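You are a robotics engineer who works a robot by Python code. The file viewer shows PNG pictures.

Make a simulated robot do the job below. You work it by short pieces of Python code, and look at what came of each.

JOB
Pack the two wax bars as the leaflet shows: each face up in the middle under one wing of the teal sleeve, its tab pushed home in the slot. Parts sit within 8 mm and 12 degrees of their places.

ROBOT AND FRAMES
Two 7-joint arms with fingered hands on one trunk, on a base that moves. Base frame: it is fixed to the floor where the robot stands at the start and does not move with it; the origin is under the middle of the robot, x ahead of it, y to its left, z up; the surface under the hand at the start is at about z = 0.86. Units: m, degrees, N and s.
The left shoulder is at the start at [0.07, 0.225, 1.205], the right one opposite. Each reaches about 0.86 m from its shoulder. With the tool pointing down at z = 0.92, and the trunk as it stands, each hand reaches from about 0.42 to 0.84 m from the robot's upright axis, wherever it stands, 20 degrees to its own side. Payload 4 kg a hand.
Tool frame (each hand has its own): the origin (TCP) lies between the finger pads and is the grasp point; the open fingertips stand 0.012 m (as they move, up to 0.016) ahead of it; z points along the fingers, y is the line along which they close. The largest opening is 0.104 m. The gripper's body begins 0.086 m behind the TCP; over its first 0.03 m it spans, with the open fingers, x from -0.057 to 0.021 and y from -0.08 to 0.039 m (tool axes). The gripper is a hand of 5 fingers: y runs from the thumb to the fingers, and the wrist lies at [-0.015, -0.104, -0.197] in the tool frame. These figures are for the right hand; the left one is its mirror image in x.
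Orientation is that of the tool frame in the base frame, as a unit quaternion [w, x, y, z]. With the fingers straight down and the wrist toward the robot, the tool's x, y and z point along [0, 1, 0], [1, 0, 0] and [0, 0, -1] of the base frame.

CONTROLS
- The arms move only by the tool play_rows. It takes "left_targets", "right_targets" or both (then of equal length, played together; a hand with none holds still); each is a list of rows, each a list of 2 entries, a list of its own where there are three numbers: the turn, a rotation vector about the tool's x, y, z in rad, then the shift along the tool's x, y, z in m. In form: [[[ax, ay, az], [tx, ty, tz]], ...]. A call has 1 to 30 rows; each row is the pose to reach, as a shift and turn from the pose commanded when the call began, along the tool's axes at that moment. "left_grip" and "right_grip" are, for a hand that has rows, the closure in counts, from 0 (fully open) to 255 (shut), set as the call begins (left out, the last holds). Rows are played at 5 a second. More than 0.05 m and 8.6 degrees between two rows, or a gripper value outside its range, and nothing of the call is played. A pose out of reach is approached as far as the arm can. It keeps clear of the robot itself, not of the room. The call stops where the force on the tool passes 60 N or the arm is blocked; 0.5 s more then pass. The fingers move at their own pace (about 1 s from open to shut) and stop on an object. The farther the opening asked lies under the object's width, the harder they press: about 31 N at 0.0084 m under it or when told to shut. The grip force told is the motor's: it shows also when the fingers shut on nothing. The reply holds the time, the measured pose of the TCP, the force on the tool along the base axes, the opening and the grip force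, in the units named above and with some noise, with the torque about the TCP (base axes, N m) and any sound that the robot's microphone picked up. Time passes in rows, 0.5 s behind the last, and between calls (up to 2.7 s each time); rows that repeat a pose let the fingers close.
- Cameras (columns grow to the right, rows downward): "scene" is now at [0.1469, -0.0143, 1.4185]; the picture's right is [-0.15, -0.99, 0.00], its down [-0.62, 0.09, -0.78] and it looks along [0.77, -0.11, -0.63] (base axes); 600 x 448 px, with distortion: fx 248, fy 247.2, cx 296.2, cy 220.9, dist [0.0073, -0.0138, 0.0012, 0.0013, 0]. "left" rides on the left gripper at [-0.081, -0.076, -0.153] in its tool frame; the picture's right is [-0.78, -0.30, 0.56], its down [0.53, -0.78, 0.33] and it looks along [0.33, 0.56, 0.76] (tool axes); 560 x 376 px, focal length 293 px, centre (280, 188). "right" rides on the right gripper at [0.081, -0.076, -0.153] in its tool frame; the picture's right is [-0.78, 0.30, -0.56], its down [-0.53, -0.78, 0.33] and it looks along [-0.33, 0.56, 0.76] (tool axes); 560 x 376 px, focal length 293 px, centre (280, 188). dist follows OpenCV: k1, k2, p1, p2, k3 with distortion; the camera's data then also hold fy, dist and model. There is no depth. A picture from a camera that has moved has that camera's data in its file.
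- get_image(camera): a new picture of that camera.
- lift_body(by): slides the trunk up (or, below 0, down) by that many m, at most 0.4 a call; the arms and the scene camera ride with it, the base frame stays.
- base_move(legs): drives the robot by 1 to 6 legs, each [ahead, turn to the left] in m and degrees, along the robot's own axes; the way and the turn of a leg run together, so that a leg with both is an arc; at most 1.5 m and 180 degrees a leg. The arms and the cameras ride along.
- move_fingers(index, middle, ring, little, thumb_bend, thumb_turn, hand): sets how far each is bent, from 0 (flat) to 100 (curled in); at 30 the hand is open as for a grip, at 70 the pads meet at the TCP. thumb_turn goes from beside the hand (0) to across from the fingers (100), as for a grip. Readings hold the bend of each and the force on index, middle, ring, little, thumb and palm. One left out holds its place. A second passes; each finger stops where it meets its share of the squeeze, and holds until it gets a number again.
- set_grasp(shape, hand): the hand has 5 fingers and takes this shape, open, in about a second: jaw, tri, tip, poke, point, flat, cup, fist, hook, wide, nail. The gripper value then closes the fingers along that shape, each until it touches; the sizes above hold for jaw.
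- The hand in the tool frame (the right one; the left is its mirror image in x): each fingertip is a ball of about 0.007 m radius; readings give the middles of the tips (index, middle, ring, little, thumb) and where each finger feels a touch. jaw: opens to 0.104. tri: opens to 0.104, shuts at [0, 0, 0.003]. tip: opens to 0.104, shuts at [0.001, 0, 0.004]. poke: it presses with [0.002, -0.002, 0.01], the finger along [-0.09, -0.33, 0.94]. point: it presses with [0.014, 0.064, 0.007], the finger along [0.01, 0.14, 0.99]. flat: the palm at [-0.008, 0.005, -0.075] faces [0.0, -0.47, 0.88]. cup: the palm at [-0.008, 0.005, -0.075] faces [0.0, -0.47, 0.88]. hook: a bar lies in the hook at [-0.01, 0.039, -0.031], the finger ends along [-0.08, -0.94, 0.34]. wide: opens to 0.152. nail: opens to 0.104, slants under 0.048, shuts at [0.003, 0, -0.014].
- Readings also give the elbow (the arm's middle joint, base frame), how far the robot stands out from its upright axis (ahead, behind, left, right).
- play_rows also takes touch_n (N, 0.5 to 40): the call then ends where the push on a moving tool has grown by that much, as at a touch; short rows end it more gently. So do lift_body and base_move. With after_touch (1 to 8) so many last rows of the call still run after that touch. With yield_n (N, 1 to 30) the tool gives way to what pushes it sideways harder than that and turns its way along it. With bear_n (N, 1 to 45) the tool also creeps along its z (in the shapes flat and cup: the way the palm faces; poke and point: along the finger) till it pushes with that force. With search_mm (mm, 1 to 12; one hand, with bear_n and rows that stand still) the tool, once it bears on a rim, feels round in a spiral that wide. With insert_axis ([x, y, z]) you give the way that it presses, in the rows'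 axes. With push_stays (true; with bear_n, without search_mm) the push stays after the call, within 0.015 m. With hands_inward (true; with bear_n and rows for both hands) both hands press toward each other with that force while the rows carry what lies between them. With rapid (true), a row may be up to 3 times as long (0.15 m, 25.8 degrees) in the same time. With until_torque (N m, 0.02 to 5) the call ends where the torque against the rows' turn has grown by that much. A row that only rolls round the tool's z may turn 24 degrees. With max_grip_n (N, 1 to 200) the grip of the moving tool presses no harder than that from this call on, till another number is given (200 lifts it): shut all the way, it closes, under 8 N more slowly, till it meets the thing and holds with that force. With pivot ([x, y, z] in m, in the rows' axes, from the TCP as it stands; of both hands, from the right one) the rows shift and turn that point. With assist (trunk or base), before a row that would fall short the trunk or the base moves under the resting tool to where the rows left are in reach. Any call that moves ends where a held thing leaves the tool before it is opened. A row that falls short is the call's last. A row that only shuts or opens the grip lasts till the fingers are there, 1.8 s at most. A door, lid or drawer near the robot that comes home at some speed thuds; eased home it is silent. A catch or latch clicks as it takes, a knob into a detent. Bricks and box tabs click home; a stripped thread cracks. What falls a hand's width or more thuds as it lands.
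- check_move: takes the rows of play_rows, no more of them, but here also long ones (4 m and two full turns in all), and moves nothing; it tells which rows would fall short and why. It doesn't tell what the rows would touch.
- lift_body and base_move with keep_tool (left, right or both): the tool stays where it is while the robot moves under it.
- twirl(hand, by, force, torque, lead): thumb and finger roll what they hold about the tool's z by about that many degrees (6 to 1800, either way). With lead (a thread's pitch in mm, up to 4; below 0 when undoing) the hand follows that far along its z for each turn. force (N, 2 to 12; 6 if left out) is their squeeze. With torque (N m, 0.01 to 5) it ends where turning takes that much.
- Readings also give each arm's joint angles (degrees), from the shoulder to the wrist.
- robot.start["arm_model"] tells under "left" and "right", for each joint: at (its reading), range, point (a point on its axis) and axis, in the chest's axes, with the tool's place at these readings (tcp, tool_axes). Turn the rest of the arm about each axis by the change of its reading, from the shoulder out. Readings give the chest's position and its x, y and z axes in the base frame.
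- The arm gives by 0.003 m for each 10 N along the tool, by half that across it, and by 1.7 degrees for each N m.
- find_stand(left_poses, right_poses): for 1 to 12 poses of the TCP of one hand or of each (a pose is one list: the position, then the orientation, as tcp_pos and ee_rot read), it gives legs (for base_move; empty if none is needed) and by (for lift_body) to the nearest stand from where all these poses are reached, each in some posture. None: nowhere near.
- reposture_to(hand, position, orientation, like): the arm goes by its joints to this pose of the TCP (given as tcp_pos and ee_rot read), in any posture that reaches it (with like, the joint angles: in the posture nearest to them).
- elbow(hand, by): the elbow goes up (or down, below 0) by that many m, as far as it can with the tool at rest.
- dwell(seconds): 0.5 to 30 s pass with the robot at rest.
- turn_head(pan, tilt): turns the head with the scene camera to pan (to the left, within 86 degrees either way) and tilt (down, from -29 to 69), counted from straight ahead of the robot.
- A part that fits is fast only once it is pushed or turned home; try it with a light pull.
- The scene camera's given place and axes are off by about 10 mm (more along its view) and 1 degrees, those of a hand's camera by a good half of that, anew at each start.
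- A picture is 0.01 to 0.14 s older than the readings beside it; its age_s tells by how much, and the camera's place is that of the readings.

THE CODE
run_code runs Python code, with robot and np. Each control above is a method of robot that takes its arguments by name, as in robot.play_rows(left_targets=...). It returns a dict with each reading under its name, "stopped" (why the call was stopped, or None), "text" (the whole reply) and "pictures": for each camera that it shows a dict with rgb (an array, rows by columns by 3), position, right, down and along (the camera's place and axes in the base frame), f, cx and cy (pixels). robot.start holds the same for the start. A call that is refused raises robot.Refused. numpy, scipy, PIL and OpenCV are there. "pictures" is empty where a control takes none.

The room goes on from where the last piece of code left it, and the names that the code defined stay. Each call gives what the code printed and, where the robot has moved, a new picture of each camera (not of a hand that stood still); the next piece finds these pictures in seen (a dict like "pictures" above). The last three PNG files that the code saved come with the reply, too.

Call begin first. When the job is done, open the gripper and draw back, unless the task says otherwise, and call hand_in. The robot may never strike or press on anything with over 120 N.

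Request:
begin()

```text
The code runs in /workdir/runs/start0.
time_s: 0.0
left_tcp_pos: [0.5775, 0.2492, 1.0923]
left_ee_rot: [0.0, 0.707, 0.707, 0.0]
left_contact_force: [0.4, -0.2, -0.2]
left_wrist_torque: [-0.01, 0.01, -0.03]
left_grip_width: 0.1037
left_grasp_force: 0.0
left_shape: jaw
left_bend: [30.0, 30.0, 30.0, 30.0, 30.0, 97.0]
left_finger forces: [0.0, 0.0, 0.1, 0.1, 0.0, 0.0]
left_fingertips: [[-0.0057, 0.0582, 0.0022], [0.0101, 0.0587, 0.004], [0.0281, 0.0604, 0.0004], [0.0432, 0.0565, -0.0195], [-0.001, -0.0593, 0.0018]]
left_joint angles: [57.1, 35.7, -25.5, 106.9, 42.3, -107.1, 31.8]
left_elbow: [0.3092, 0.4124, 1.0718]
right_tcp_pos: [0.4807, -0.2411, 1.1844]
right_ee_rot: [0.0, 0.707, 0.707, 0.0]
right_contact_force: [-0.3, 0.4, 0.0]
right_wrist_torque: [0.0, 0.02, -0.01]
right_grip_width: 0.1036
right_grasp_force: 0.1
right_shape: jaw
right_bend: [30.0, 30.0, 30.0, 30.0, 30.0, 97.0]
right_finger forces: [0.1, 0.0, 0.0, 0.1, 0.1, 0.1]
right_fingertips: [[0.0065, 0.0576, 0.0024], [-0.0109, 0.0587, 0.0048], [-0.0284, 0.0593, 0.0], [-0.0442, 0.0567, -0.019], [-0.0004, -0.0592, 0.0017]]
right_joint angles: [80.3, 52.2, -41.2, 120.2, -109.6, 110.0, -127.4]
right_elbow: [0.2821, -0.4757, 1.1826]
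trunk travel left (down, up): [-0.7, 0.24]
robot x, y, heading: [0.0001, -0.0008, -0.1]
stands out: [0.653, 0.27, 0.49, 0.557]
chest position: [0.0008, 0.0009, 1.2042]
chest axes: [[1.0, 0.0, -0.0002], [0.0, 1.0, 0.0], [0.0002, 0.0, 1.0]]
head pan, tilt: [-8.4, 38.8]
at 0 s; pictures: scene, right, left
```

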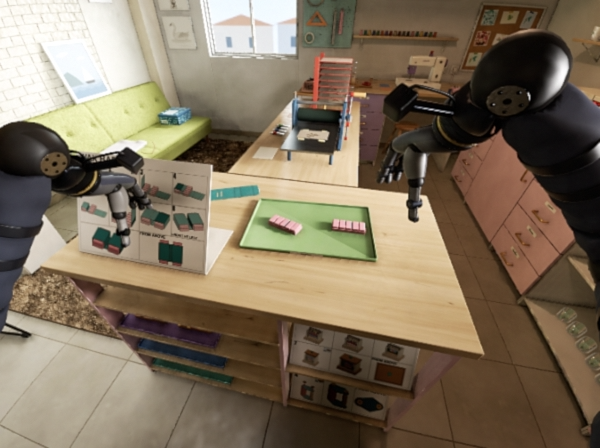

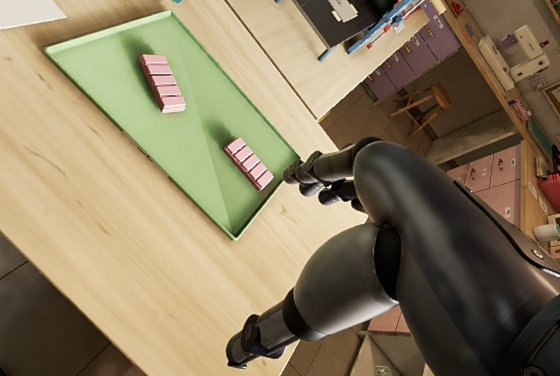

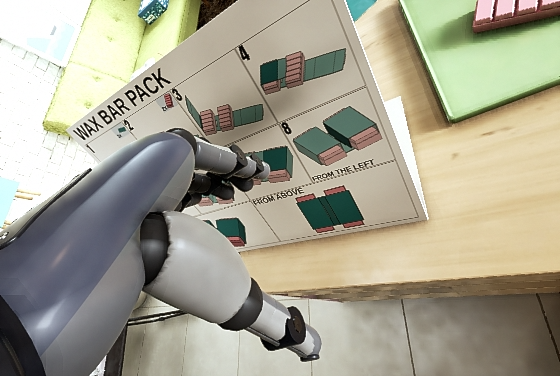

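```python
import numpy as np, cv2, os
from PIL import Image
print(robot.start.keys())
for k,v in robot.start['pictures'].items():
    print(k,{a:(b if a!='rgb' else b.shape) for a,b in v.items()})
print(robot.start['arm_model'])
def save(img,name,scale=1,crop=None):
    if crop is not None:
        x0,y0,x1,y1=crop; img=img[y0:y1,x0:x1]
    if scale!=1: img=cv2.resize(img,None,fx=scale,fy=scale,interpolation=cv2.INTER_CUBIC)
    Image.fromarray(img).save(name)
P=robot.start['pictures']
save(P['scene']['rgb'],'a.png',4,(60,130,400,300))
save(P['left']['rgb'],'b.png',3,(60,0,460,280))
print(os.getcwd())
```

```text
dict_keys(['stopped', 'text', 'time_s', 'left_tcp_pos', 'left_ee_rot', 'left_contact_force', 'left_wrist_torque', 'left_grip_width', 'left_grasp_force', 'left_shape', 'left_bend', 'left_finger forces', 'left_fingertips', 'left_joint angles', 'left_elbow', 'right_tcp_pos', 'right_ee_rot', 'right_contact_force', 'right_wrist_torque', 'right_grip_width', 'right_grasp_force', 'right_shape', 'right_bend', 'right_finger forces', 'right_fingertips', 'right_joint angles', 'right_elbow', 'trunk travel left (down, up)', 'robot x, y, heading', 'stands out', 'chest position', 'chest axes', 'head pan, tilt', 'pictures', 'arm_model'])
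scene {'position': array([ 0.1469, -0.0143,  1.4185]), 'right': array([-0.1464, -0.9892,  0.    ]), 'down': array([-0.6197,  0.0917, -0.7795]), 'along': array([ 0.7711, -0.1142, -0.6265]), 'f': 248.0, 'cx': 296.2, 'cy': 220.9, 'fy': 247.2, 'dist': array([ 0.0073, -0.0138,  0.0012,  0.0013,  0.    ]), 'model': 'radial', 'age_s': 0.09, 'rgb': (448, 600, 3)}
right {'position': array([ 0.403 , -0.1603,  1.334 ]), 'right': array([ 0.2955, -0.7763,  0.5568]), 'down': array([-0.7768, -0.5346, -0.333 ]), 'along': array([ 0.5561, -0.334 , -0.7609]), 'f': 292.6, 'cx': 280.0, 'cy': 188.0, 'age_s': 0.096, 'rgb': (376, 560, 3)}
left {'position': array([0.5018, 0.1691, 1.2445]), 'right': array([-0.2953, -0.7772, -0.5556]), 'down': array([-0.7779,  0.5333, -0.3324]), 'along': array([ 0.5547,  0.3341, -0.7621]), 'f': 292.6, 'cx': 280.0, 'cy': 188.0, 'age_s': 0.094, 'rgb': (376, 560, 3)}
{'left': {'at': [57.11, 35.74, -25.47, 106.89, 42.27, -107.06, 31.83], 'range': [[-66.0, 170.0], [-23.0, 147.0], [-147.0, 147.0], [2.0, 144.0], [-164.0, 164.0], [-115.0, 115.0], [-172.0, 172.0]], 'point': [[0.0698, 0.155, 0.0001], [0.0698, 0.225, 0.0001], [0.1373, 0.2828, -0.0435], [0.3088, 0.4108, -0.1329], [0.3728, 0.37, -0.066], [0.4724, 0.2638, 0.0864], [0.5055, 0.2638, 0.0425]], 'axis': [[0.0, -1.0, 0.0], [0.5429, 0.0, 0.8398], [-0.6817, -0.584, 0.4407], [0.2094, -0.7329, -0.6474], [-0.4727, 0.5036, -0.7231], [-0.4207, -0.85, -0.317], [-0.6015, -0.0002, 0.7989]], 'slides': [False, False, False, False, False, False, False], 'tcp': [0.5768, 0.2488, -0.1108], 'tool_axes': [[-0.0007, 1.0, -0.0003], [1.0, 0.0007, -0.0004], [-0.0004, -0.0003, -1.0]]}, 'right': {'at': [80.34, 52.25, -41.23, 120.21, -109.64, 110.04, -127.37], 'range': [[-66.0, 170.0], [-23.0, 147.0], [-147.0, 147.0], [2.0, 144.0], [-164.0,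 164.0], [-115.0, 115.0], [-172.0, 172.0]], 'point': [[0.0698, -0.155, 0.0001], [0.0698, -0.225, 0.0001], [0.1295, -0.3033, -0.0101], [0.2818, -0.4778, -0.0207], [0.3233, -0.4134, 0.0453], [0.3759, -0.256, 0.1754], [0.409, -0.256, 0.1315]], 'axis': [[0.0, -1.0, 0.0], [-0.1675, 0.0, -0.9859], [0.6036, -0.7906, -0.1026], [-0.4758, -0.4605, 0.7494], [0.2492, 0.7465, 0.6169], [-0.6345, 0.6071, -0.4784], [0.602, -0.0001, -0.7985]], 'slides': [False, False, False, False, False, False, False], 'tcp': [0.4804, -0.241, -0.0218], 'tool_axes': [[0.0001, 1.0, 0.0], [1.0, -0.0001, 0.0002], [0.0002, 0.0, -1.0]]}}
/workdir/runs/start0
at 0 s; pictures: a.png, b.png
```

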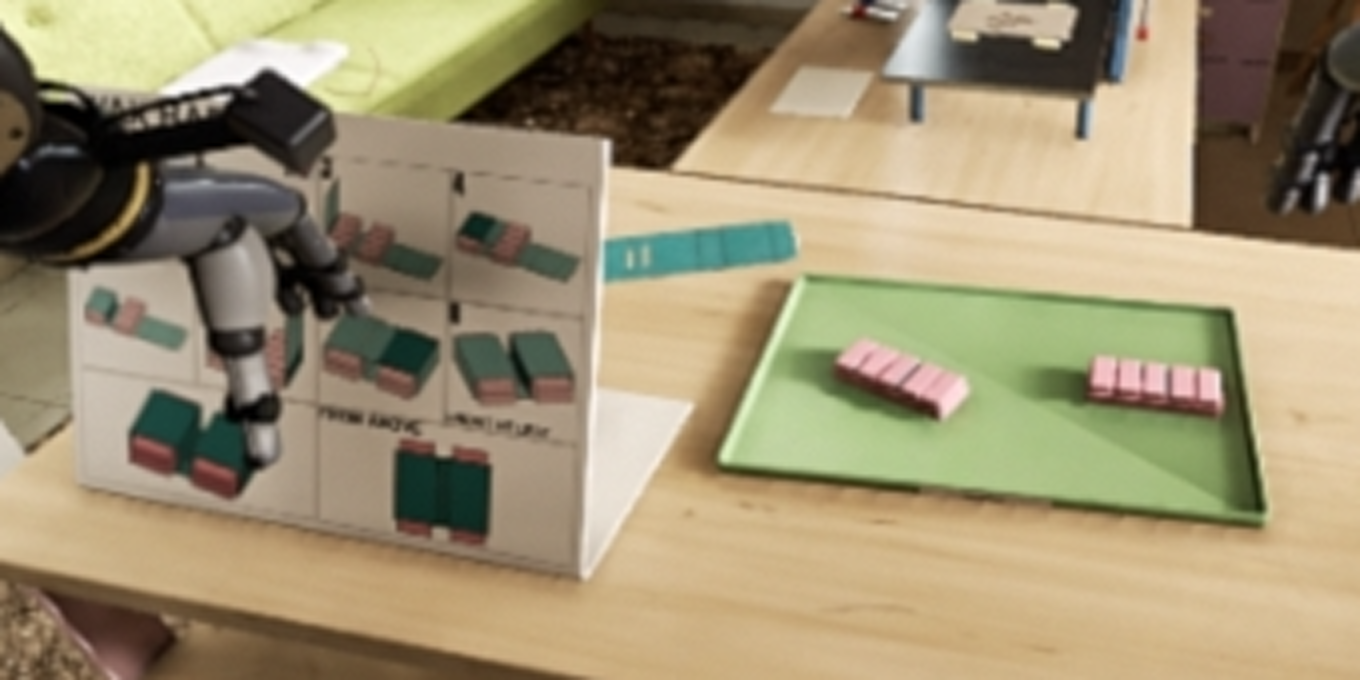

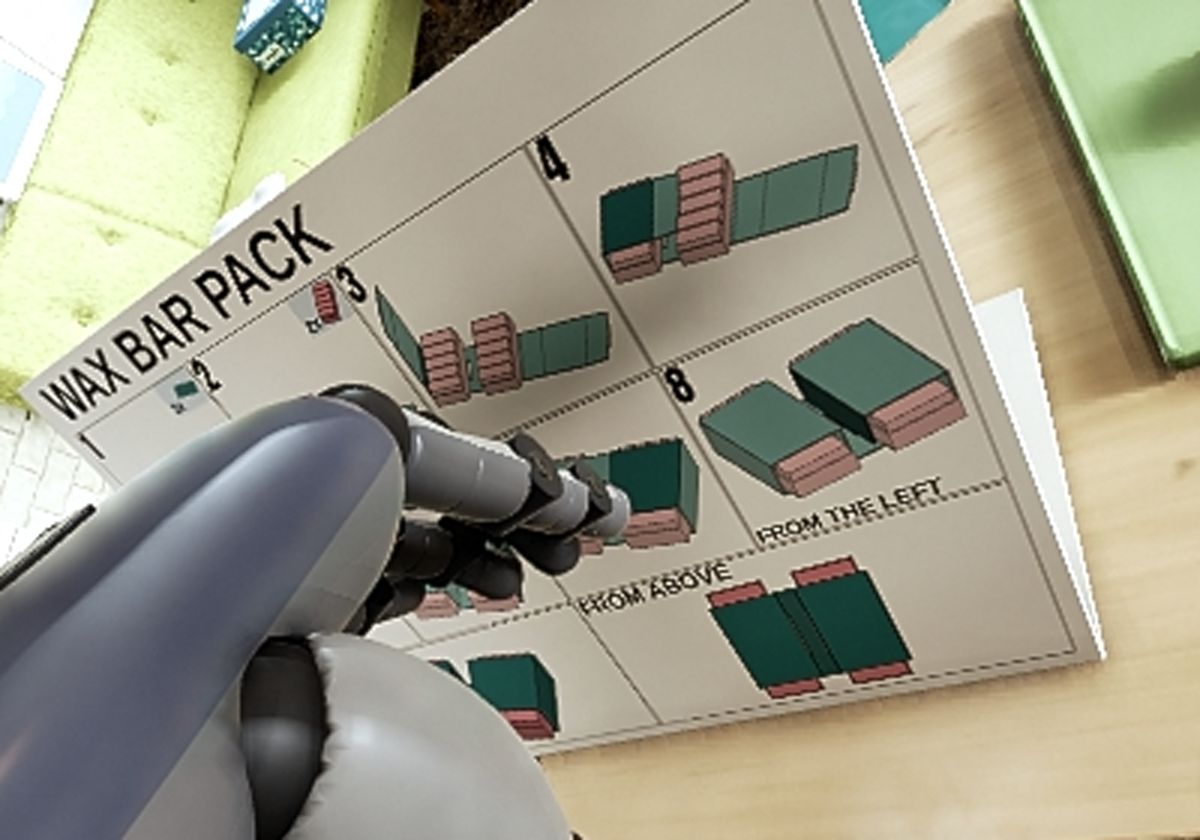

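```python
from scipy.spatial.transform import Rotation as Rot, Slerp
np.set_printoptions(precision=4,suppress=True,linewidth=160)
def q2R(q): return Rot.from_quat([q[1],q[2],q[3],q[0]]).as_matrix()
def R2q(R):
    q=Rot.from_matrix(R).as_quat(); return [float(q[3]),float(q[0]),float(q[1]),float(q[2])]
def unit(v):
    v=np.array(v,float); return v/np.linalg.norm(v)
def ray(c,u,v):
    fy=c.get('fy',c['f'])
    if 'dist' in c:
        K=np.array([[c['f'],0,c['cx']],[0,fy,c['cy']],[0,0,1]])
        x,y=cv2.undistortPoints(np.array([[[u,v]]],float),K,np.array(c['dist']))[0,0]
    else: x,y=(u-c['cx'])/c['f'],(v-c['cy'])/fy
    return unit(np.array(c['along'])+x*np.array(c['right'])+y*np.array(c['down']))
def onz(c,u,v,z):
    d=ray(c,u,v); p=np.array(c['position']); return p+d*(z-p[2])/d[2]
def proj(c,p):
    p=np.atleast_2d(np.array(p,float))-np.array(c['position'])
    X=np.stack([p@c['right'],p@c['down'],p@c['along']],1)
    K=np.array([[c['f'],0,c['cx']],[0,c.get('fy',c['f']),c['cy']],[0,0,1]])
    uv,_=cv2.projectPoints(X,np.zeros(3),np.zeros(3),K,np.array(c.get('dist',np.zeros(5)),float))
    return uv[:,0]
def tri(obs):
    A=np.zeros((3,3));b=np.zeros(3)
    for c,u,v in obs:
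        d=ray(c,u,v);M=np.eye(3)-np.outer(d,d);A+=M;b+=M@np.array(c['position'])
    p=np.linalg.solve(A,b)
    return p,[np.round(proj(c,p)[0]-[u,v],1) for c,u,v in obs]
S=P['scene']
for n,(u,v) in dict(lbr=(206,274),lbl=(80,251),lback=(233,231),sl_r1=(258,185),sl_r2=(260,195),sl_l=(212,190),sl_l2=(212,200),slot=(219,194),tr1=(240,246),tr2=(376,261),tr3=(368,207),tr4=(261,199),b1=(286,226),b2=(349,227),t1=(484,355),t2=(42,265),t3=(427,196),t4=(229,172)).items():
    print(n,onz(S,u,v,0.86))
print(tri([(S,206,274),(P['left'],427,220)]))
print(tri([(S,240,246),(P['left'],452,122),(P['right'],45,50)]))
print(tri([(S,376,261),(P['right'],235,240)]))
print(tri([(S,261,199),(P['right'],170,11)]))
```

```text
lbr [0.6334 0.1724 0.86  ]
lbl [0.7853 0.5777 0.86  ]
lback [0.8113 0.106  0.86  ]
sl_r1 [1.1086 0.0129 0.86  ]
sl_r2 [1.026  0.0069 0.86  ]
sl_l [1.0956 0.208  0.86  ]
sl_l2 [1.0172 0.1991 0.86  ]
slot [1.0589 0.1755 0.86  ]
tr1 [0.7338 0.0802 0.86  ]
tr2 [ 0.6099 -0.3237  0.86  ]
tr3 [ 0.8789 -0.4028  0.86  ]
tr4 [0.9954 0.0039 0.86  ]
b1 [ 0.8112 -0.0765  0.86  ]
b2 [ 0.7738 -0.2931  0.86  ]
t1 [ 0.3197 -0.4472  0.86  ]
t2 [0.7389 0.663  0.86  ]
t3 [ 0.9182 -0.6705  0.86  ]
t4 [1.2513 0.1465 0.86  ]
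(array([0.6111, 0.1671, 0.8834]), [array([-1. ,  0.7]), array([ 1.3, -2.4])])
(array([0.705 , 0.0777, 0.8786]), [array([-0.3,  2.1]), array([ 1.7, -3. ]), array([ 0.1, -3.4])])
(array([ 0.5887, -0.312 ,  0.8847]), [array([0.8, 0.1]), array([-0.8, -1. ])])
(array([0.9202, 0.0002, 0.9047]), [array([0.7, 1.1]), array([-0. , -2.8])])
at 0 s; pictures: none, as the robot has not moved
```

```python
ST={'r':robot.start}
CMD={h:(np.array(robot.start[h+'_tcp_pos']),q2R(robot.start[h+'_ee_rot'])) for h in ('left','right')}
def pose(h,r=None):
    r=r or ST['r']; return np.array(r[h+'_tcp_pos']),q2R(r[h+'_ee_rot'])
def upd(r,sync=()):
    ST['r']=r
    for h in sync: CMD[h]=pose(h)
    return r
def brief(r,hs=('left','right')):
    print('t',r.get('time_s'),'stopped:',r['stopped'])
    for h in hs:
        print(' ',h,'p',r[h+'_tcp_pos'],'q',r[h+'_ee_rot'],'F',r[h+'_contact_force'],'w',r[h+'_grip_width'],'g',r[h+'_grasp_force'],'ff',r[h+'_finger forces'])
    for l in r['text'].split('\n'):
        if any(k in l.lower() for k in ('sound','click','thud','short','heard','touch')): print('   >>',l)
def rel(h,p,R,base=None):
    p0,R0=base or CMD[h]
    return [Rot.from_matrix(R0.T@R).as_rotvec().tolist(),(R0.T@(np.array(p)-p0)).tolist()]
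def interp(p0,R0,p1,R1,n):
    s=Slerp([0,1],Rot.from_matrix([R0,R1]))
    return [(p0+(np.array(p1)-p0)*t,s(t).as_matrix()) for t in np.arange(1,n+1)/n]
def nsteps(p0,R0,p1,R1,ds,da):
    ang=np.degrees(Rot.from_matrix(R0.T@R1).magnitude())
    return max(1,int(np.ceil(np.linalg.norm(np.array(p1)-p0)/ds)),int(np.ceil(ang/da)))
def path(h,wps,ds=0.03,da=6):
    p0,R0=CMD[h];out=[]
    for p,R in wps:
        R=R0 if R is None else R; p=p0 if p is None else np.array(p,float)
        out+=interp(p0,R0,p,R,nsteps(p0,R0,p,R,ds,da)); p0,R0=p,R
    return out
def play(h,poses,grip=None,quiet=False,**kw):
    r=None
    for i in range(0,len(poses),30):
        ch=poses[i:i+30]
        a={h+'_targets':[rel(h,p,R) for p,R in ch]}
        if grip is not None: a[h+'_grip']=grip
        r=upd(robot.play_rows(**a,**kw))
        pm,Rm=pose(h)
        if r['stopped'] or 'bear_n' in kw or 'yield_n' in kw or np.linalg.norm(pm-ch[-1][0])>0.01:
            CMD[h]=(pm,Rm)
            if r['stopped'] or not('bear_n' in kw or 'yield_n' in kw): 
                if not r['stopped']: print('OFF target',pm-ch[-1][0])
                break
        else: CMD[h]=ch[-1]
    if not quiet: brief(r,(h,))
    return r
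def move(h,p=None,R=None,ds=0.03,da=6,**kw):
    return play(h,path(h,[(p,R)],ds,da),**kw)
def check(h,wps):
    r=robot.check_move(**{h+'_targets':[rel(h,p,R) for p,R in wps]})
    return r['text']
CAM={}
for h in ('left','right'):
    c=P[h];p,R=pose(h,robot.start)
    CAM[h]=(R.T@(c['position']-p),R.T@np.stack([c['right'],c['down'],c['along']],1))
    print(CAM[h])
def look_pose(h,cpos,tgt,roll=0):
    a=unit(np.array(tgt)-np.array(cpos)); r=unit(np.cross(a,[0,0,1])); d=np.cross(a,r)
    C=np.stack([r,d,a],1)@Rot.from_euler('z',roll,degrees=True).as_matrix()
    R=Rot.from_matrix(C@CAM[h][1].T).as_matrix()
    return np.array(cpos)-R@CAM[h][0],R
for roll in (0,20,40,-20):
    p,R=look_pose('left',[0.40,0.33,1.16],[0.68,0.36,0.96],roll)
    print(roll,p,R.T); print(check('left',[(p,R)]))
print(tri([(S,212,165),(P['left'],338,0)]))
```

```text
(array([-0.0801, -0.0757, -0.1522]), array([[-0.7772,  0.5333,  0.3341],
       [-0.2953, -0.7779,  0.5547],
       [ 0.5556,  0.3324,  0.7621]]))
(array([ 0.0808, -0.0777, -0.1496]), array([[-0.7763, -0.5346, -0.334 ],
       [ 0.2955, -0.7768,  0.5561],
       [-0.5568,  0.333 ,  0.7609]]))
0 [0.5299 0.344  1.025 ] [[-0.119   0.7689 -0.6282]
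 [ 0.8661  0.3898  0.313 ]
 [ 0.4856 -0.5068 -0.7123]]
every row is in reach
left fingertips at the last pose, as now bent (base frame): [[0.582, 0.36, 1.046], [0.581, 0.373, 1.035], [0.578, 0.388, 1.028], [0.564, 0.408, 1.031], [0.479, 0.319, 1.007]]
20 [0.5299 0.3558 1.0267] [[ 0.0381  0.922  -0.3853]
 [ 0.9274  0.1109  0.3572]
 [ 0.372  -0.3709 -0.8509]]
every row is in reach
left fingertips at the last pose, as now bent (base frame): [[0.584, 0.355, 1.049], [0.586, 0.371, 1.042], [0.586, 0.388, 1.039], [0.577, 0.408, 1.048], [0.475, 0.348, 1.006]]
40 [0.5322 0.3665 1.0316] [[ 0.2233  0.9674 -0.1192]
 [ 0.9312 -0.1756  0.3194]
 [ 0.2881 -0.1823 -0.9401]]
every row is in reach
left fingertips at the last pose, as now bent (base frame): [[0.585, 0.35, 1.05], [0.59, 0.366, 1.047], [0.594, 0.383, 1.049], [0.589, 0.401, 1.064], [0.477, 0.376, 1.013]]
-20 [0.5324 0.3324 1.0266] [[-0.2291  0.5265 -0.8187]
 [ 0.7544  0.6275  0.1924]
 [ 0.6151 -0.5736 -0.541 ]]
every row is in reach
left fingertips at the last pose, as now bent (base frame): [[0.579, 0.363, 1.043], [0.576, 0.372, 1.028], [0.571, 0.384, 1.017], [0.553, 0.401, 1.014], [0.489, 0.294, 1.016]]
(array([0.7371, 0.1222, 1.1167]), [array([-3. ,  9.6]), array([ -5.6, -40.3])])
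at 0 s; pictures: scene
```

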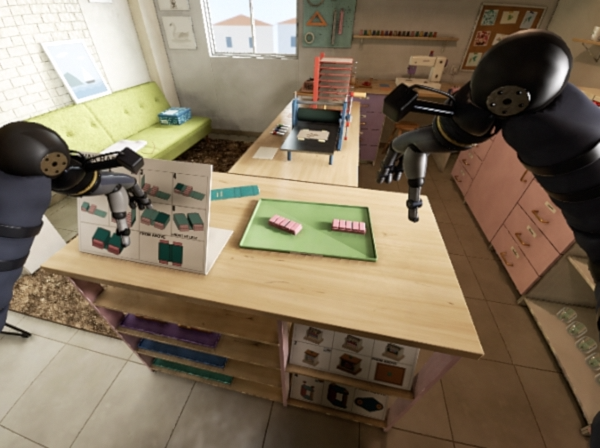

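```python
p,R=look_pose('left',[0.42,0.42,1.14],[0.66,0.40,0.90],0)
print(p,check('left',[(p,R)]))
r=move('left',p,R)
L1=r['pictures']['left'] if 'left' in r['pictures'] else None
print(r['text'])
```

```text
[0.5262 0.4112 0.9852] every row is in reach
left fingertips at the last pose, as now bent (base frame): [[0.583, 0.417, 0.997], [0.583, 0.43, 0.986], [0.581, 0.446, 0.979], [0.572, 0.468, 0.984], [0.469, 0.397, 0.976]]
t 2.0 stopped: None
  left p [0.5271, 0.4109, 0.9866] q [0.304, 0.607, 0.719, -0.145] F [0.0, -0.4, 0.1] w 0.1037 g 0.1 ff [0.0, 0.0, 0.1, 0.0, 0.0, 0.0]
time_s: 2.0
left_tcp_pos: [0.5271, 0.4109, 0.9866]
left_ee_rot: [0.304, 0.607, 0.719, -0.145]
left_contact_force: [0.0, -0.4, 0.1]
left_wrist_torque: [0.02, 0.01, 0.02]
left_grip_width: 0.1037
left_grasp_force: 0.1
left_shape: jaw
left_bend: [30.0, 30.0, 30.0, 30.0, 30.0, 97.0]
left_finger forces: [0.0, 0.0, 0.1, 0.0, 0.0, 0.0]
left_fingertips: [[-0.0057, 0.0582, 0.0022], [0.0101, 0.0587, 0.004], [0.0281, 0.0604, 0.0004], [0.0432, 0.0565, -0.0195], [-0.001, -0.0593, 0.0018]]
left_joint angles: [2.7, 45.0, 23.8, 103.2, 73.7, -66.6, 17.2]
left_elbow: [0.0988, 0.4623, 0.9759]
right_tcp_pos: [0.481, -0.2416, 1.1841]
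right_ee_rot: [0.0, 0.707, 0.707, 0.0]
right_contact_force: [-0.2, -0.6, -0.3]
right_wrist_torque: [0.03, -0.01, 0.01]
right_grip_width: 0.1036
right_grasp_force: 0.1
right_shape: jaw
right_bend: [30.0, 30.0, 30.0, 30.0, 30.0, 97.0]
right_finger forces: [0.0, 0.0, 0.1, 0.1, 0.0, 0.1]
right_fingertips: [[0.0065, 0.0576, 0.0024], [-0.0109, 0.0587, 0.0048], [-0.0284, 0.0593, 0.0], [-0.0442, 0.0567, -0.019], [-0.0004, -0.0592, 0.0017]]
right_joint angles: [80.5, 52.2, -41.2, 120.0, -109.6, 110.2, -127.4]
right_elbow: [0.2778, -0.4787, 1.1855]
left joints allow a turn about the tool's z of: [160.0, -170.0]
trunk travel left (down, up): [-0.7, 0.24]
robot x, y, heading: [0.0001, -0.0008, -0.1]
stands out: [0.596, 0.27, 0.57, 0.558]
chest position: [-0.0001, -0.0002, 1.2027]
chest axes: [[1.0, 0.0, -0.0003], [0.0, 1.0, 0.0004], [0.0003, -0.0004, 1.0]]
head pan, tilt: [-8.4, 38.8]
at 2 s; pictures: scene, left
```

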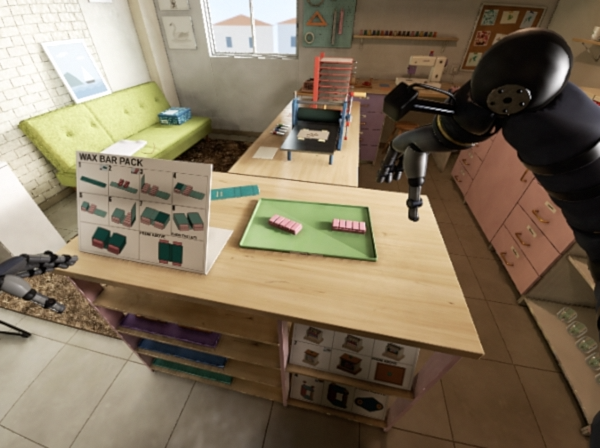

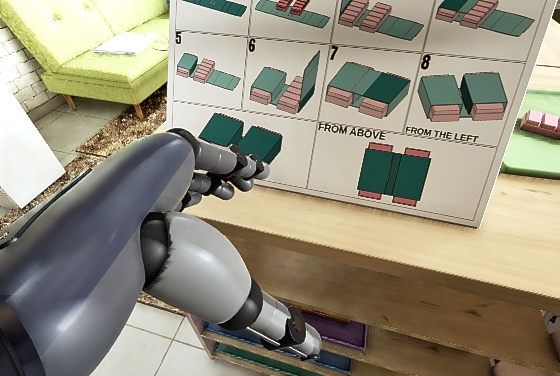

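```python
L1=seen['left']; S1=seen['scene']
print(tri([(S1,206,274),(L1,478,228),(P['left'],427,220)]))
print(tri([(S1,80,251),(L1,166,165)]))
p,R=look_pose('left',[0.47,0.43,1.15],[0.70,0.40,0.99],0)
print(p,check('left',[(p,R)]))
r=move('left',p,R)
L2=robot.get_image(camera='left')['pictures']['left']
save(L2['rgb'],'a.png',3,(130,0,560,260))
save(L1['rgb'],'b.png',3,(130,0,560,260))
```

```text
(array([0.6156, 0.1692, 0.8683]), [array([-0.6,  2.7]), array([ 0.5, -5. ]), array([-0.4, -1.4])])
(array([0.7657, 0.5626, 0.8669]), [array([0.4, 2.2]), array([-0.9, -4.7])])
[0.6014 0.4129 1.0168] every row is in reach
left fingertips at the last pose, as now bent (base frame): [[0.655, 0.416, 1.039], [0.658, 0.429, 1.028], [0.659, 0.445, 1.02], [0.65, 0.467, 1.023], [0.547, 0.401, 0.998]]
t 3.2 stopped: None
  left p [0.5998, 0.4131, 1.0193] q [0.368, 0.633, 0.673, -0.106] F [-1.2, -0.5, -1.1] w 0.1037 g 0.1 ff [0.1, 0.0, 0.1, 0.0, 0.1, 0.1]
at 3 s; pictures: scene, left, a.png, b.png
```

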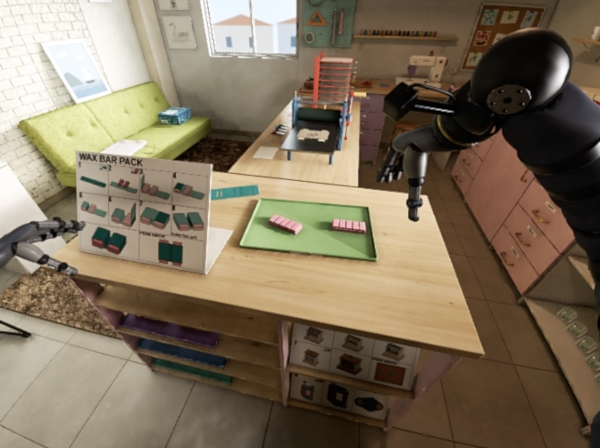

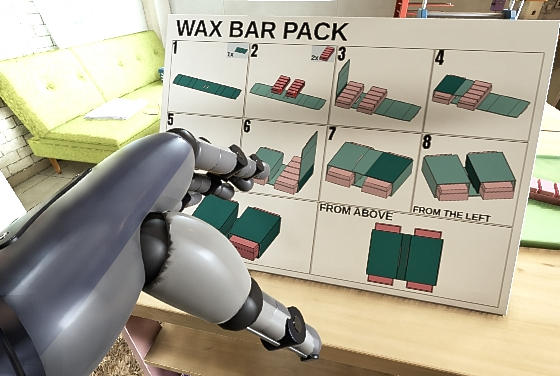

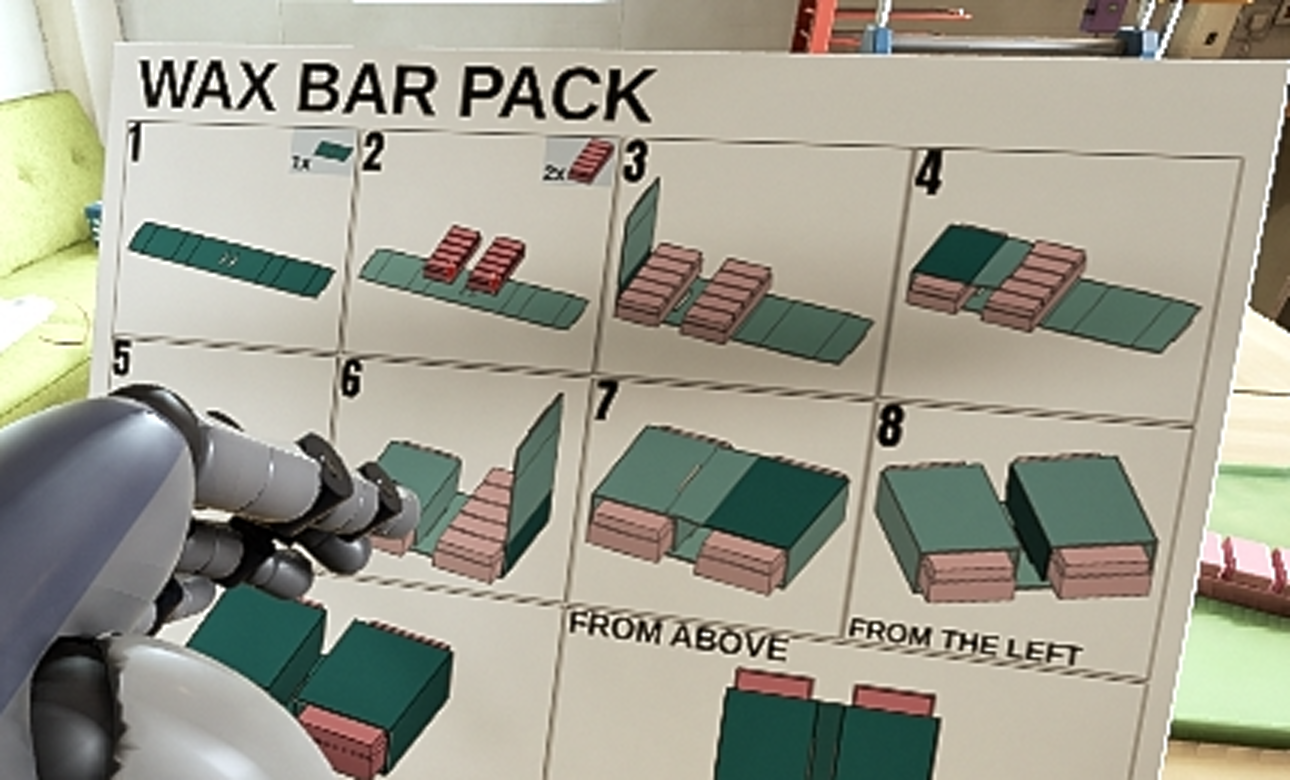

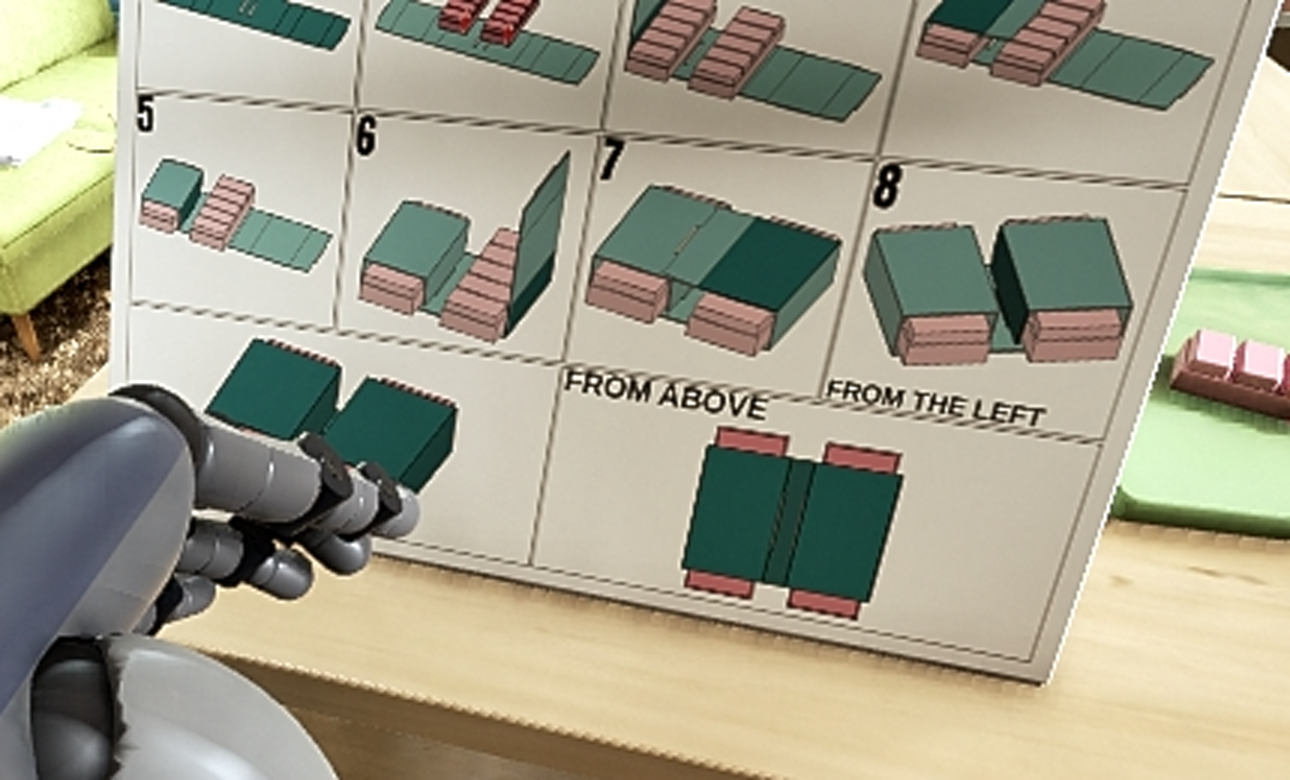

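```python
print(tri([(S1,76,151),(L2,168,14)]))
print(tri([(S1,212,165),(L2,559,20)]))
print(tri([(S1,206,274),(L2,506,316),(L1,478,228)]))
Rdown=q2R([0,0.70711,0.70711,0])
r=play('left',path('left',[([0.50,0.38,1.08],None),([0.45,0.28,1.15],Rdown)]))
r=upd(robot.lift_body(by=0.15),sync=('left','right')); brief(r)
r=upd(robot.turn_head(pan=5,tilt=40))
S2=robot.get_image(camera='scene')['pictures']['scene']
save(S2['rgb'],'a.png',4,(150,150,450,320))
```

```text
(array([0.9213, 0.5183, 1.1251]), [array([1.2, 0.9]), array([-1.9, -2.6])])
(array([0.7613, 0.1135, 1.1266]), [array([0.4, 1.1]), array([-0.2, -3.2])])
(array([0.6148, 0.1692, 0.867 ]), [array([-0.5,  3.2]), array([-1. , -4.5]), array([ 0.4, -3.8])])
t 6.3 stopped: None
  left p [0.4484, 0.2781, 1.151] q [-0.002, 0.707, 0.707, -0.001] F [-0.3, -0.2, -0.8] w 0.1037 g 0.0 ff [0.1, 0.0, 0.1, 0.0, 0.0, 0.1]
t 8.8 stopped: None
  left p [0.4489, 0.278, 1.301] q [0.0, 0.708, 0.706, -0.002] F [-0.1, 0.1, 0.1] w 0.1037 g 0.0 ff [0.0, 0.0, 0.0, 0.0, 0.0, 0.0]
  right p [0.4803, -0.2421, 1.3325] q [0.0, 0.707, 0.707, 0.0] F [0.7, 0.4, -0.1] w 0.1036 g 0.1 ff [0.0, 0.1, 0.0, 0.0, 0.0, 0.1]
at 10 s; pictures: scene, right, left, a.png
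```

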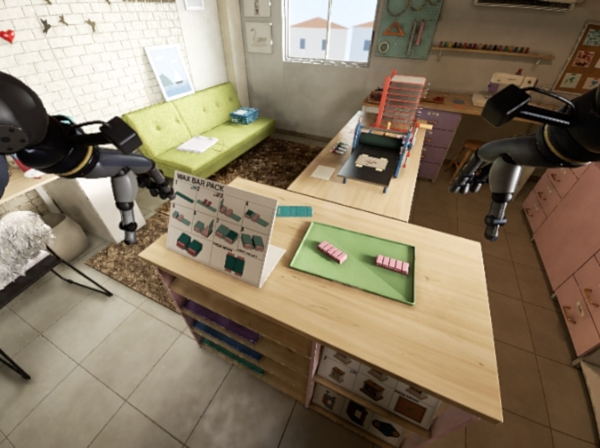

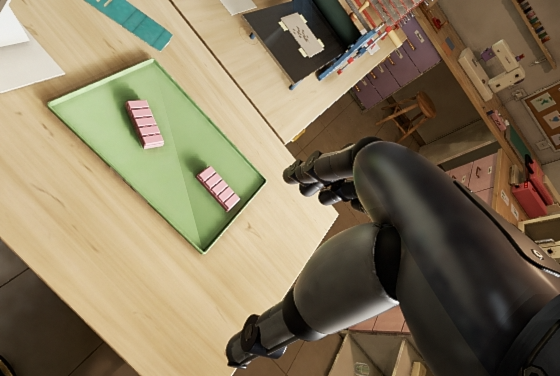

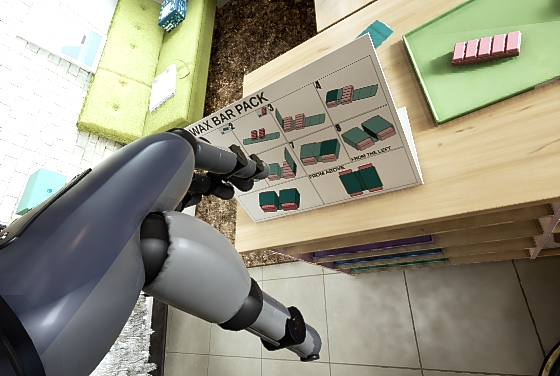

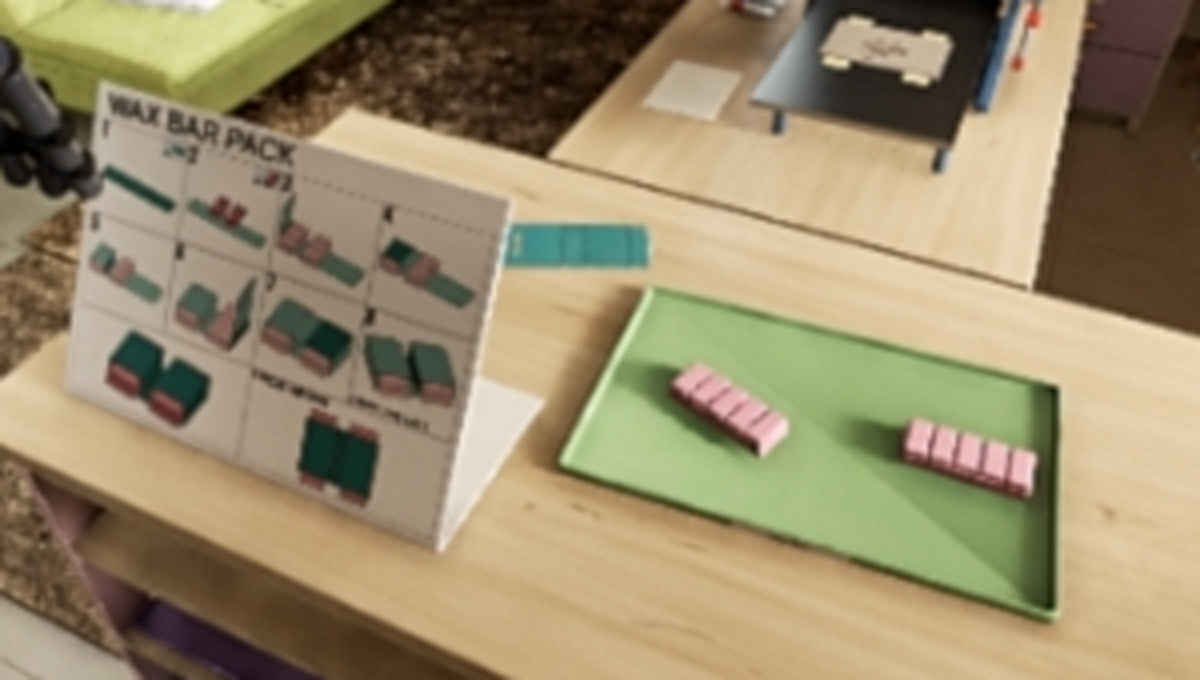

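```python
r=upd(robot.turn_head(pan=0,tilt=69)); S3=robot.get_image(camera='scene')['pictures']['scene']; save(S3['rgb'],'a.png',2)
r=upd(robot.turn_head(pan=45,tilt=45)); S4=robot.get_image(camera='scene')['pictures']['scene']; save(S4['rgb'],'b.png',2)
r=upd(robot.turn_head(pan=-40,tilt=45)); S5=robot.get_image(camera='scene')['pictures']['scene']; save(S5['rgb'],'c.png',2)
print(S3['position'])
```

```text
[0.1116 0.     1.5262]
at 15 s; pictures: scene, a.png, b.png, c.png
```

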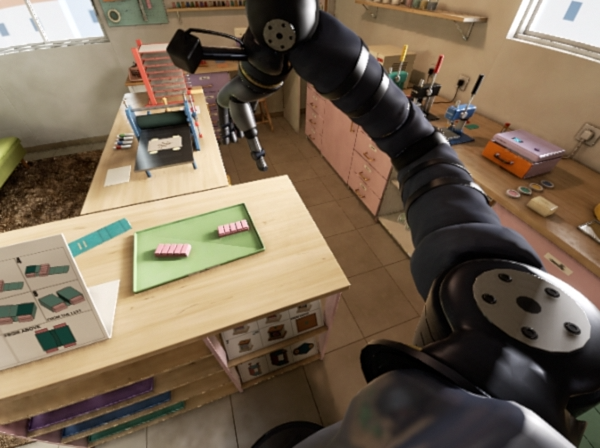

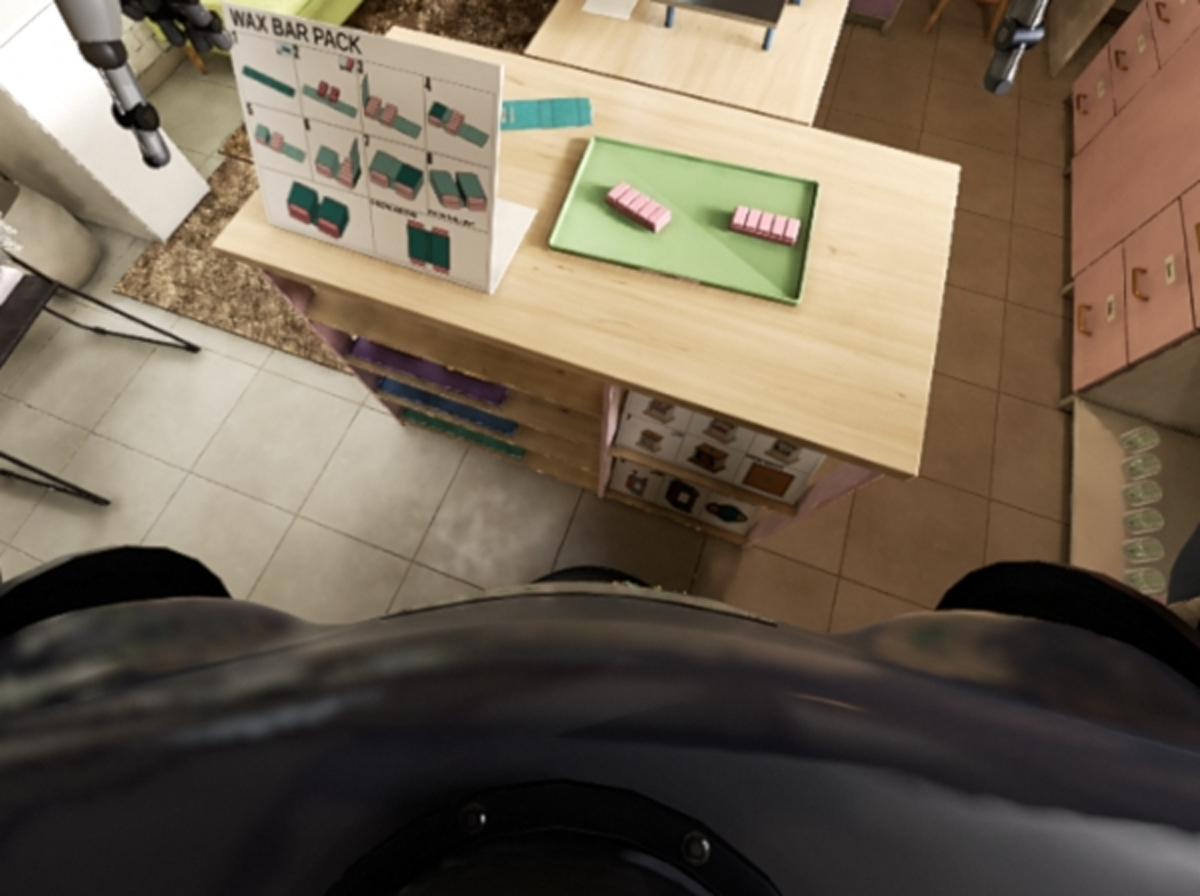

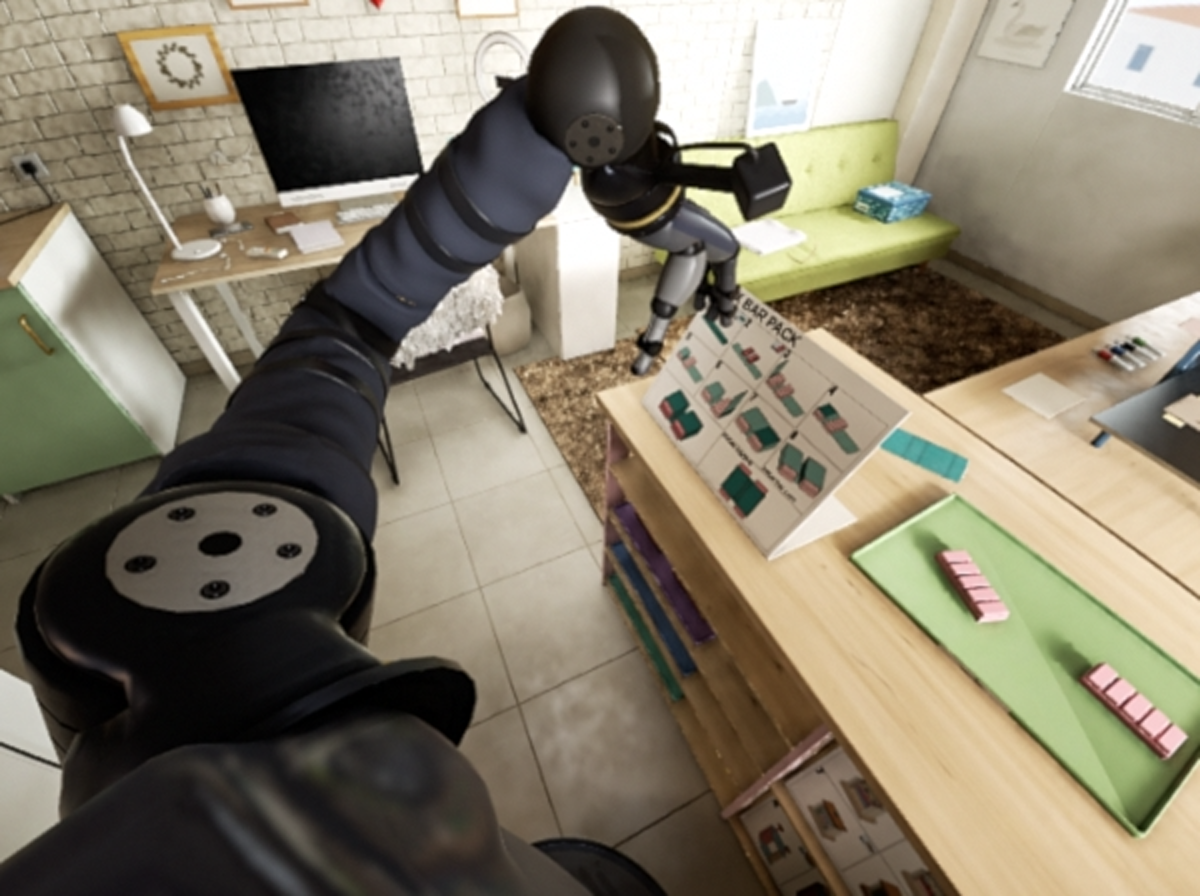

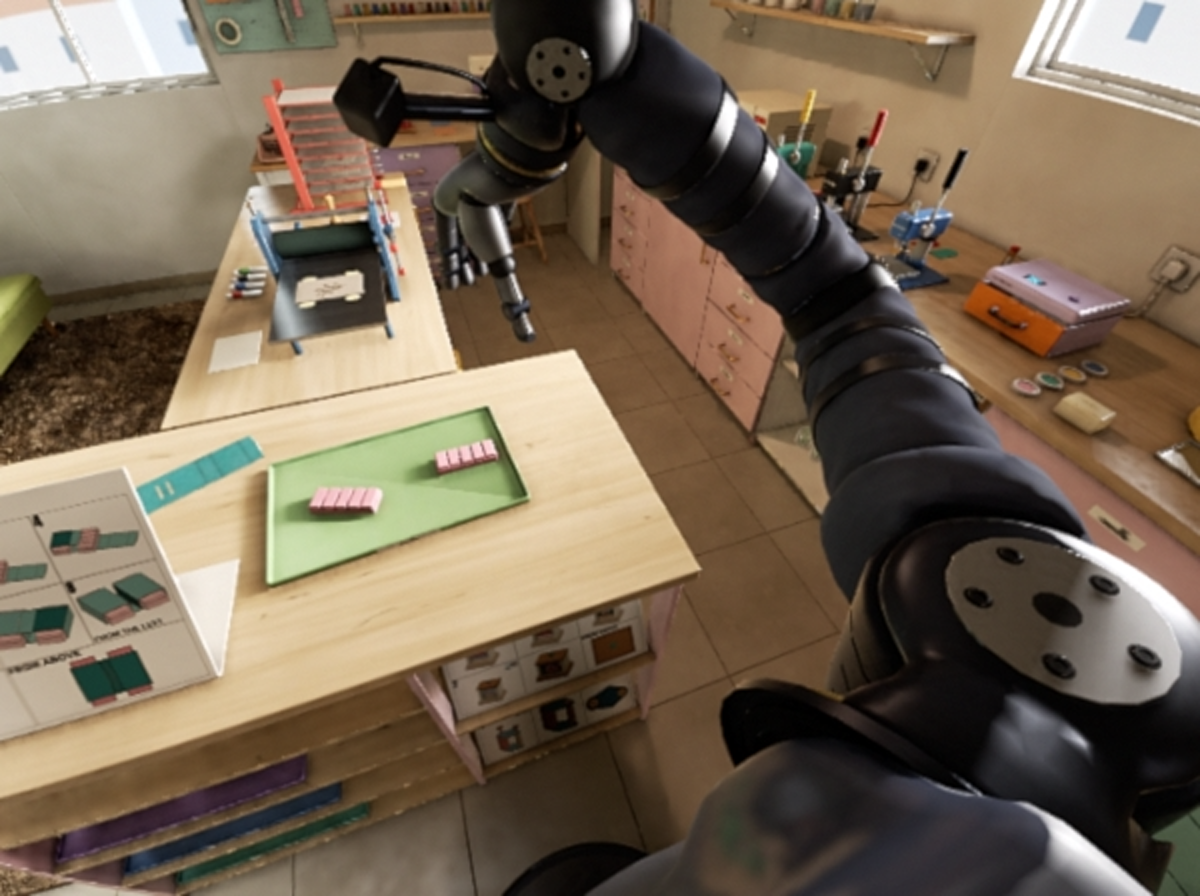

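```python
r=upd(robot.turn_head(pan=0,tilt=45))
print(r['left_elbow'],r['right_elbow'])
r=upd(robot.base_move(legs=[[0,37],[0.24,0],[0,-37]]),sync=('left','right')); brief(r)
print(r['robot x, y, heading'])
for roll in (0,-30,-60,30):
    p,R=look_pose('right',[0.86,-0.03,1.17],[1.03,0.10,0.865],roll)
    print(roll,p,R.T); print(check('right',[(p,R)]))
```

```text
[0.2343, 0.5068, 1.3015] [0.2816, -0.4777, 1.3327]
t 22.0 stopped: None
  left p [0.6398, 0.4204, 1.3007] q [0.001, 0.708, 0.706, 0.0] F [0.0, -0.9, -0.7] w 0.1037 g 0.0 ff [0.0, 0.0, 0.0, 0.1, 0.0, 0.0]
  right p [0.6715, -0.0979, 1.3337] q [0.0, 0.708, 0.706, 0.0] F [-0.1, 0.3, 0.0] w 0.1039 g 0.0 ff [0.1, 0.0, 0.0, 0.1, 0.0, 0.1]
[0.1931, 0.1407, -0.1]
0 [0.9242 0.0161 1.0006] [[-0.2764  0.7659  0.5805]
 [ 0.9384  0.3455 -0.0091]
 [-0.2076  0.5422 -0.8142]]
right hand would fall short: row 1 (row 1: joint 7 at its end (1 is at the shoulder); short by 0.073 m and 8.0 degrees; the last pose is in reach with the trunk moved by -0.05 m; with assist the robot looks for a place from which the rows are in reach)
right fingertips at the last pose, as now bent (base frame): [[0.976, 0.042, 1.0], [0.982, 0.03, 0.99], [0.987, 0.015, 0.983], [0.993, -0.007, 0.99], [0.868, -0.003, 0.999]]
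-30 [0.9375 0.0061 1.0038] [[-0.6745  0.667   0.3164]
 [ 0.7068  0.7072  0.016 ]
 [-0.2131  0.2344 -0.9485]]
right hand would fall short: row 1 (row 1: joint 7 at its end (1 is at the shoulder); short by 0.155 m and 17.0 degrees; no clear posture reaches the last pose from here; it does with the base 0.1 m ahead and 0.0 to the left; it does with the tool turned by [-1.0, -29.0, -7.0] degrees about the base axes; with assist the robot looks for a place from which the rows are in reach)
right fingertips at the last pose, as now bent (base frame): [[0.973, 0.052, 1.003], [0.985, 0.042, 0.997], [0.998, 0.029, 0.995], [1.011, 0.013, 1.008], [0.895, -0.035, 1.0]]
-60 [0.9526 0.0037 1.0112] [[-0.9328  0.3581  0.0408]
 [ 0.3539  0.9314 -0.0852]
 [-0.0685 -0.065  -0.9955]]
right hand would fall short: row 1 (row 1: joint 7 at its end (1 is at the shoulder); short by 0.209 m and 34.0 degrees; no clear posture reaches the last pose from here; it does with the base 0.1 m ahead and 0.0 to the left and the trunk moved by -0.15; with assist the robot looks for a place from which the rows are in reach)
right fingertips at the last pose, as now bent (base frame): [[0.967, 0.06, 1.003], [0.983, 0.055, 1.001], [0.999, 0.049, 1.004], [1.014, 0.043, 1.023], [0.931, -0.051, 1.014]]
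30 [0.9161 0.0309 1.0024] [[ 0.155   0.6284  0.7623]
 [ 0.9865 -0.0568 -0.1538]
 [-0.0534  0.7758 -0.6287]]
every row is in reach
right fingertips at the last pose, as now bent (base frame): [[0.974, 0.034, 0.995], [0.972, 0.024, 0.982], [0.97, 0.01, 0.971], [0.967, -0.014, 0.972], [0.858, 0.036, 1.01]]
at 22 s; pictures: scene, right, left
```

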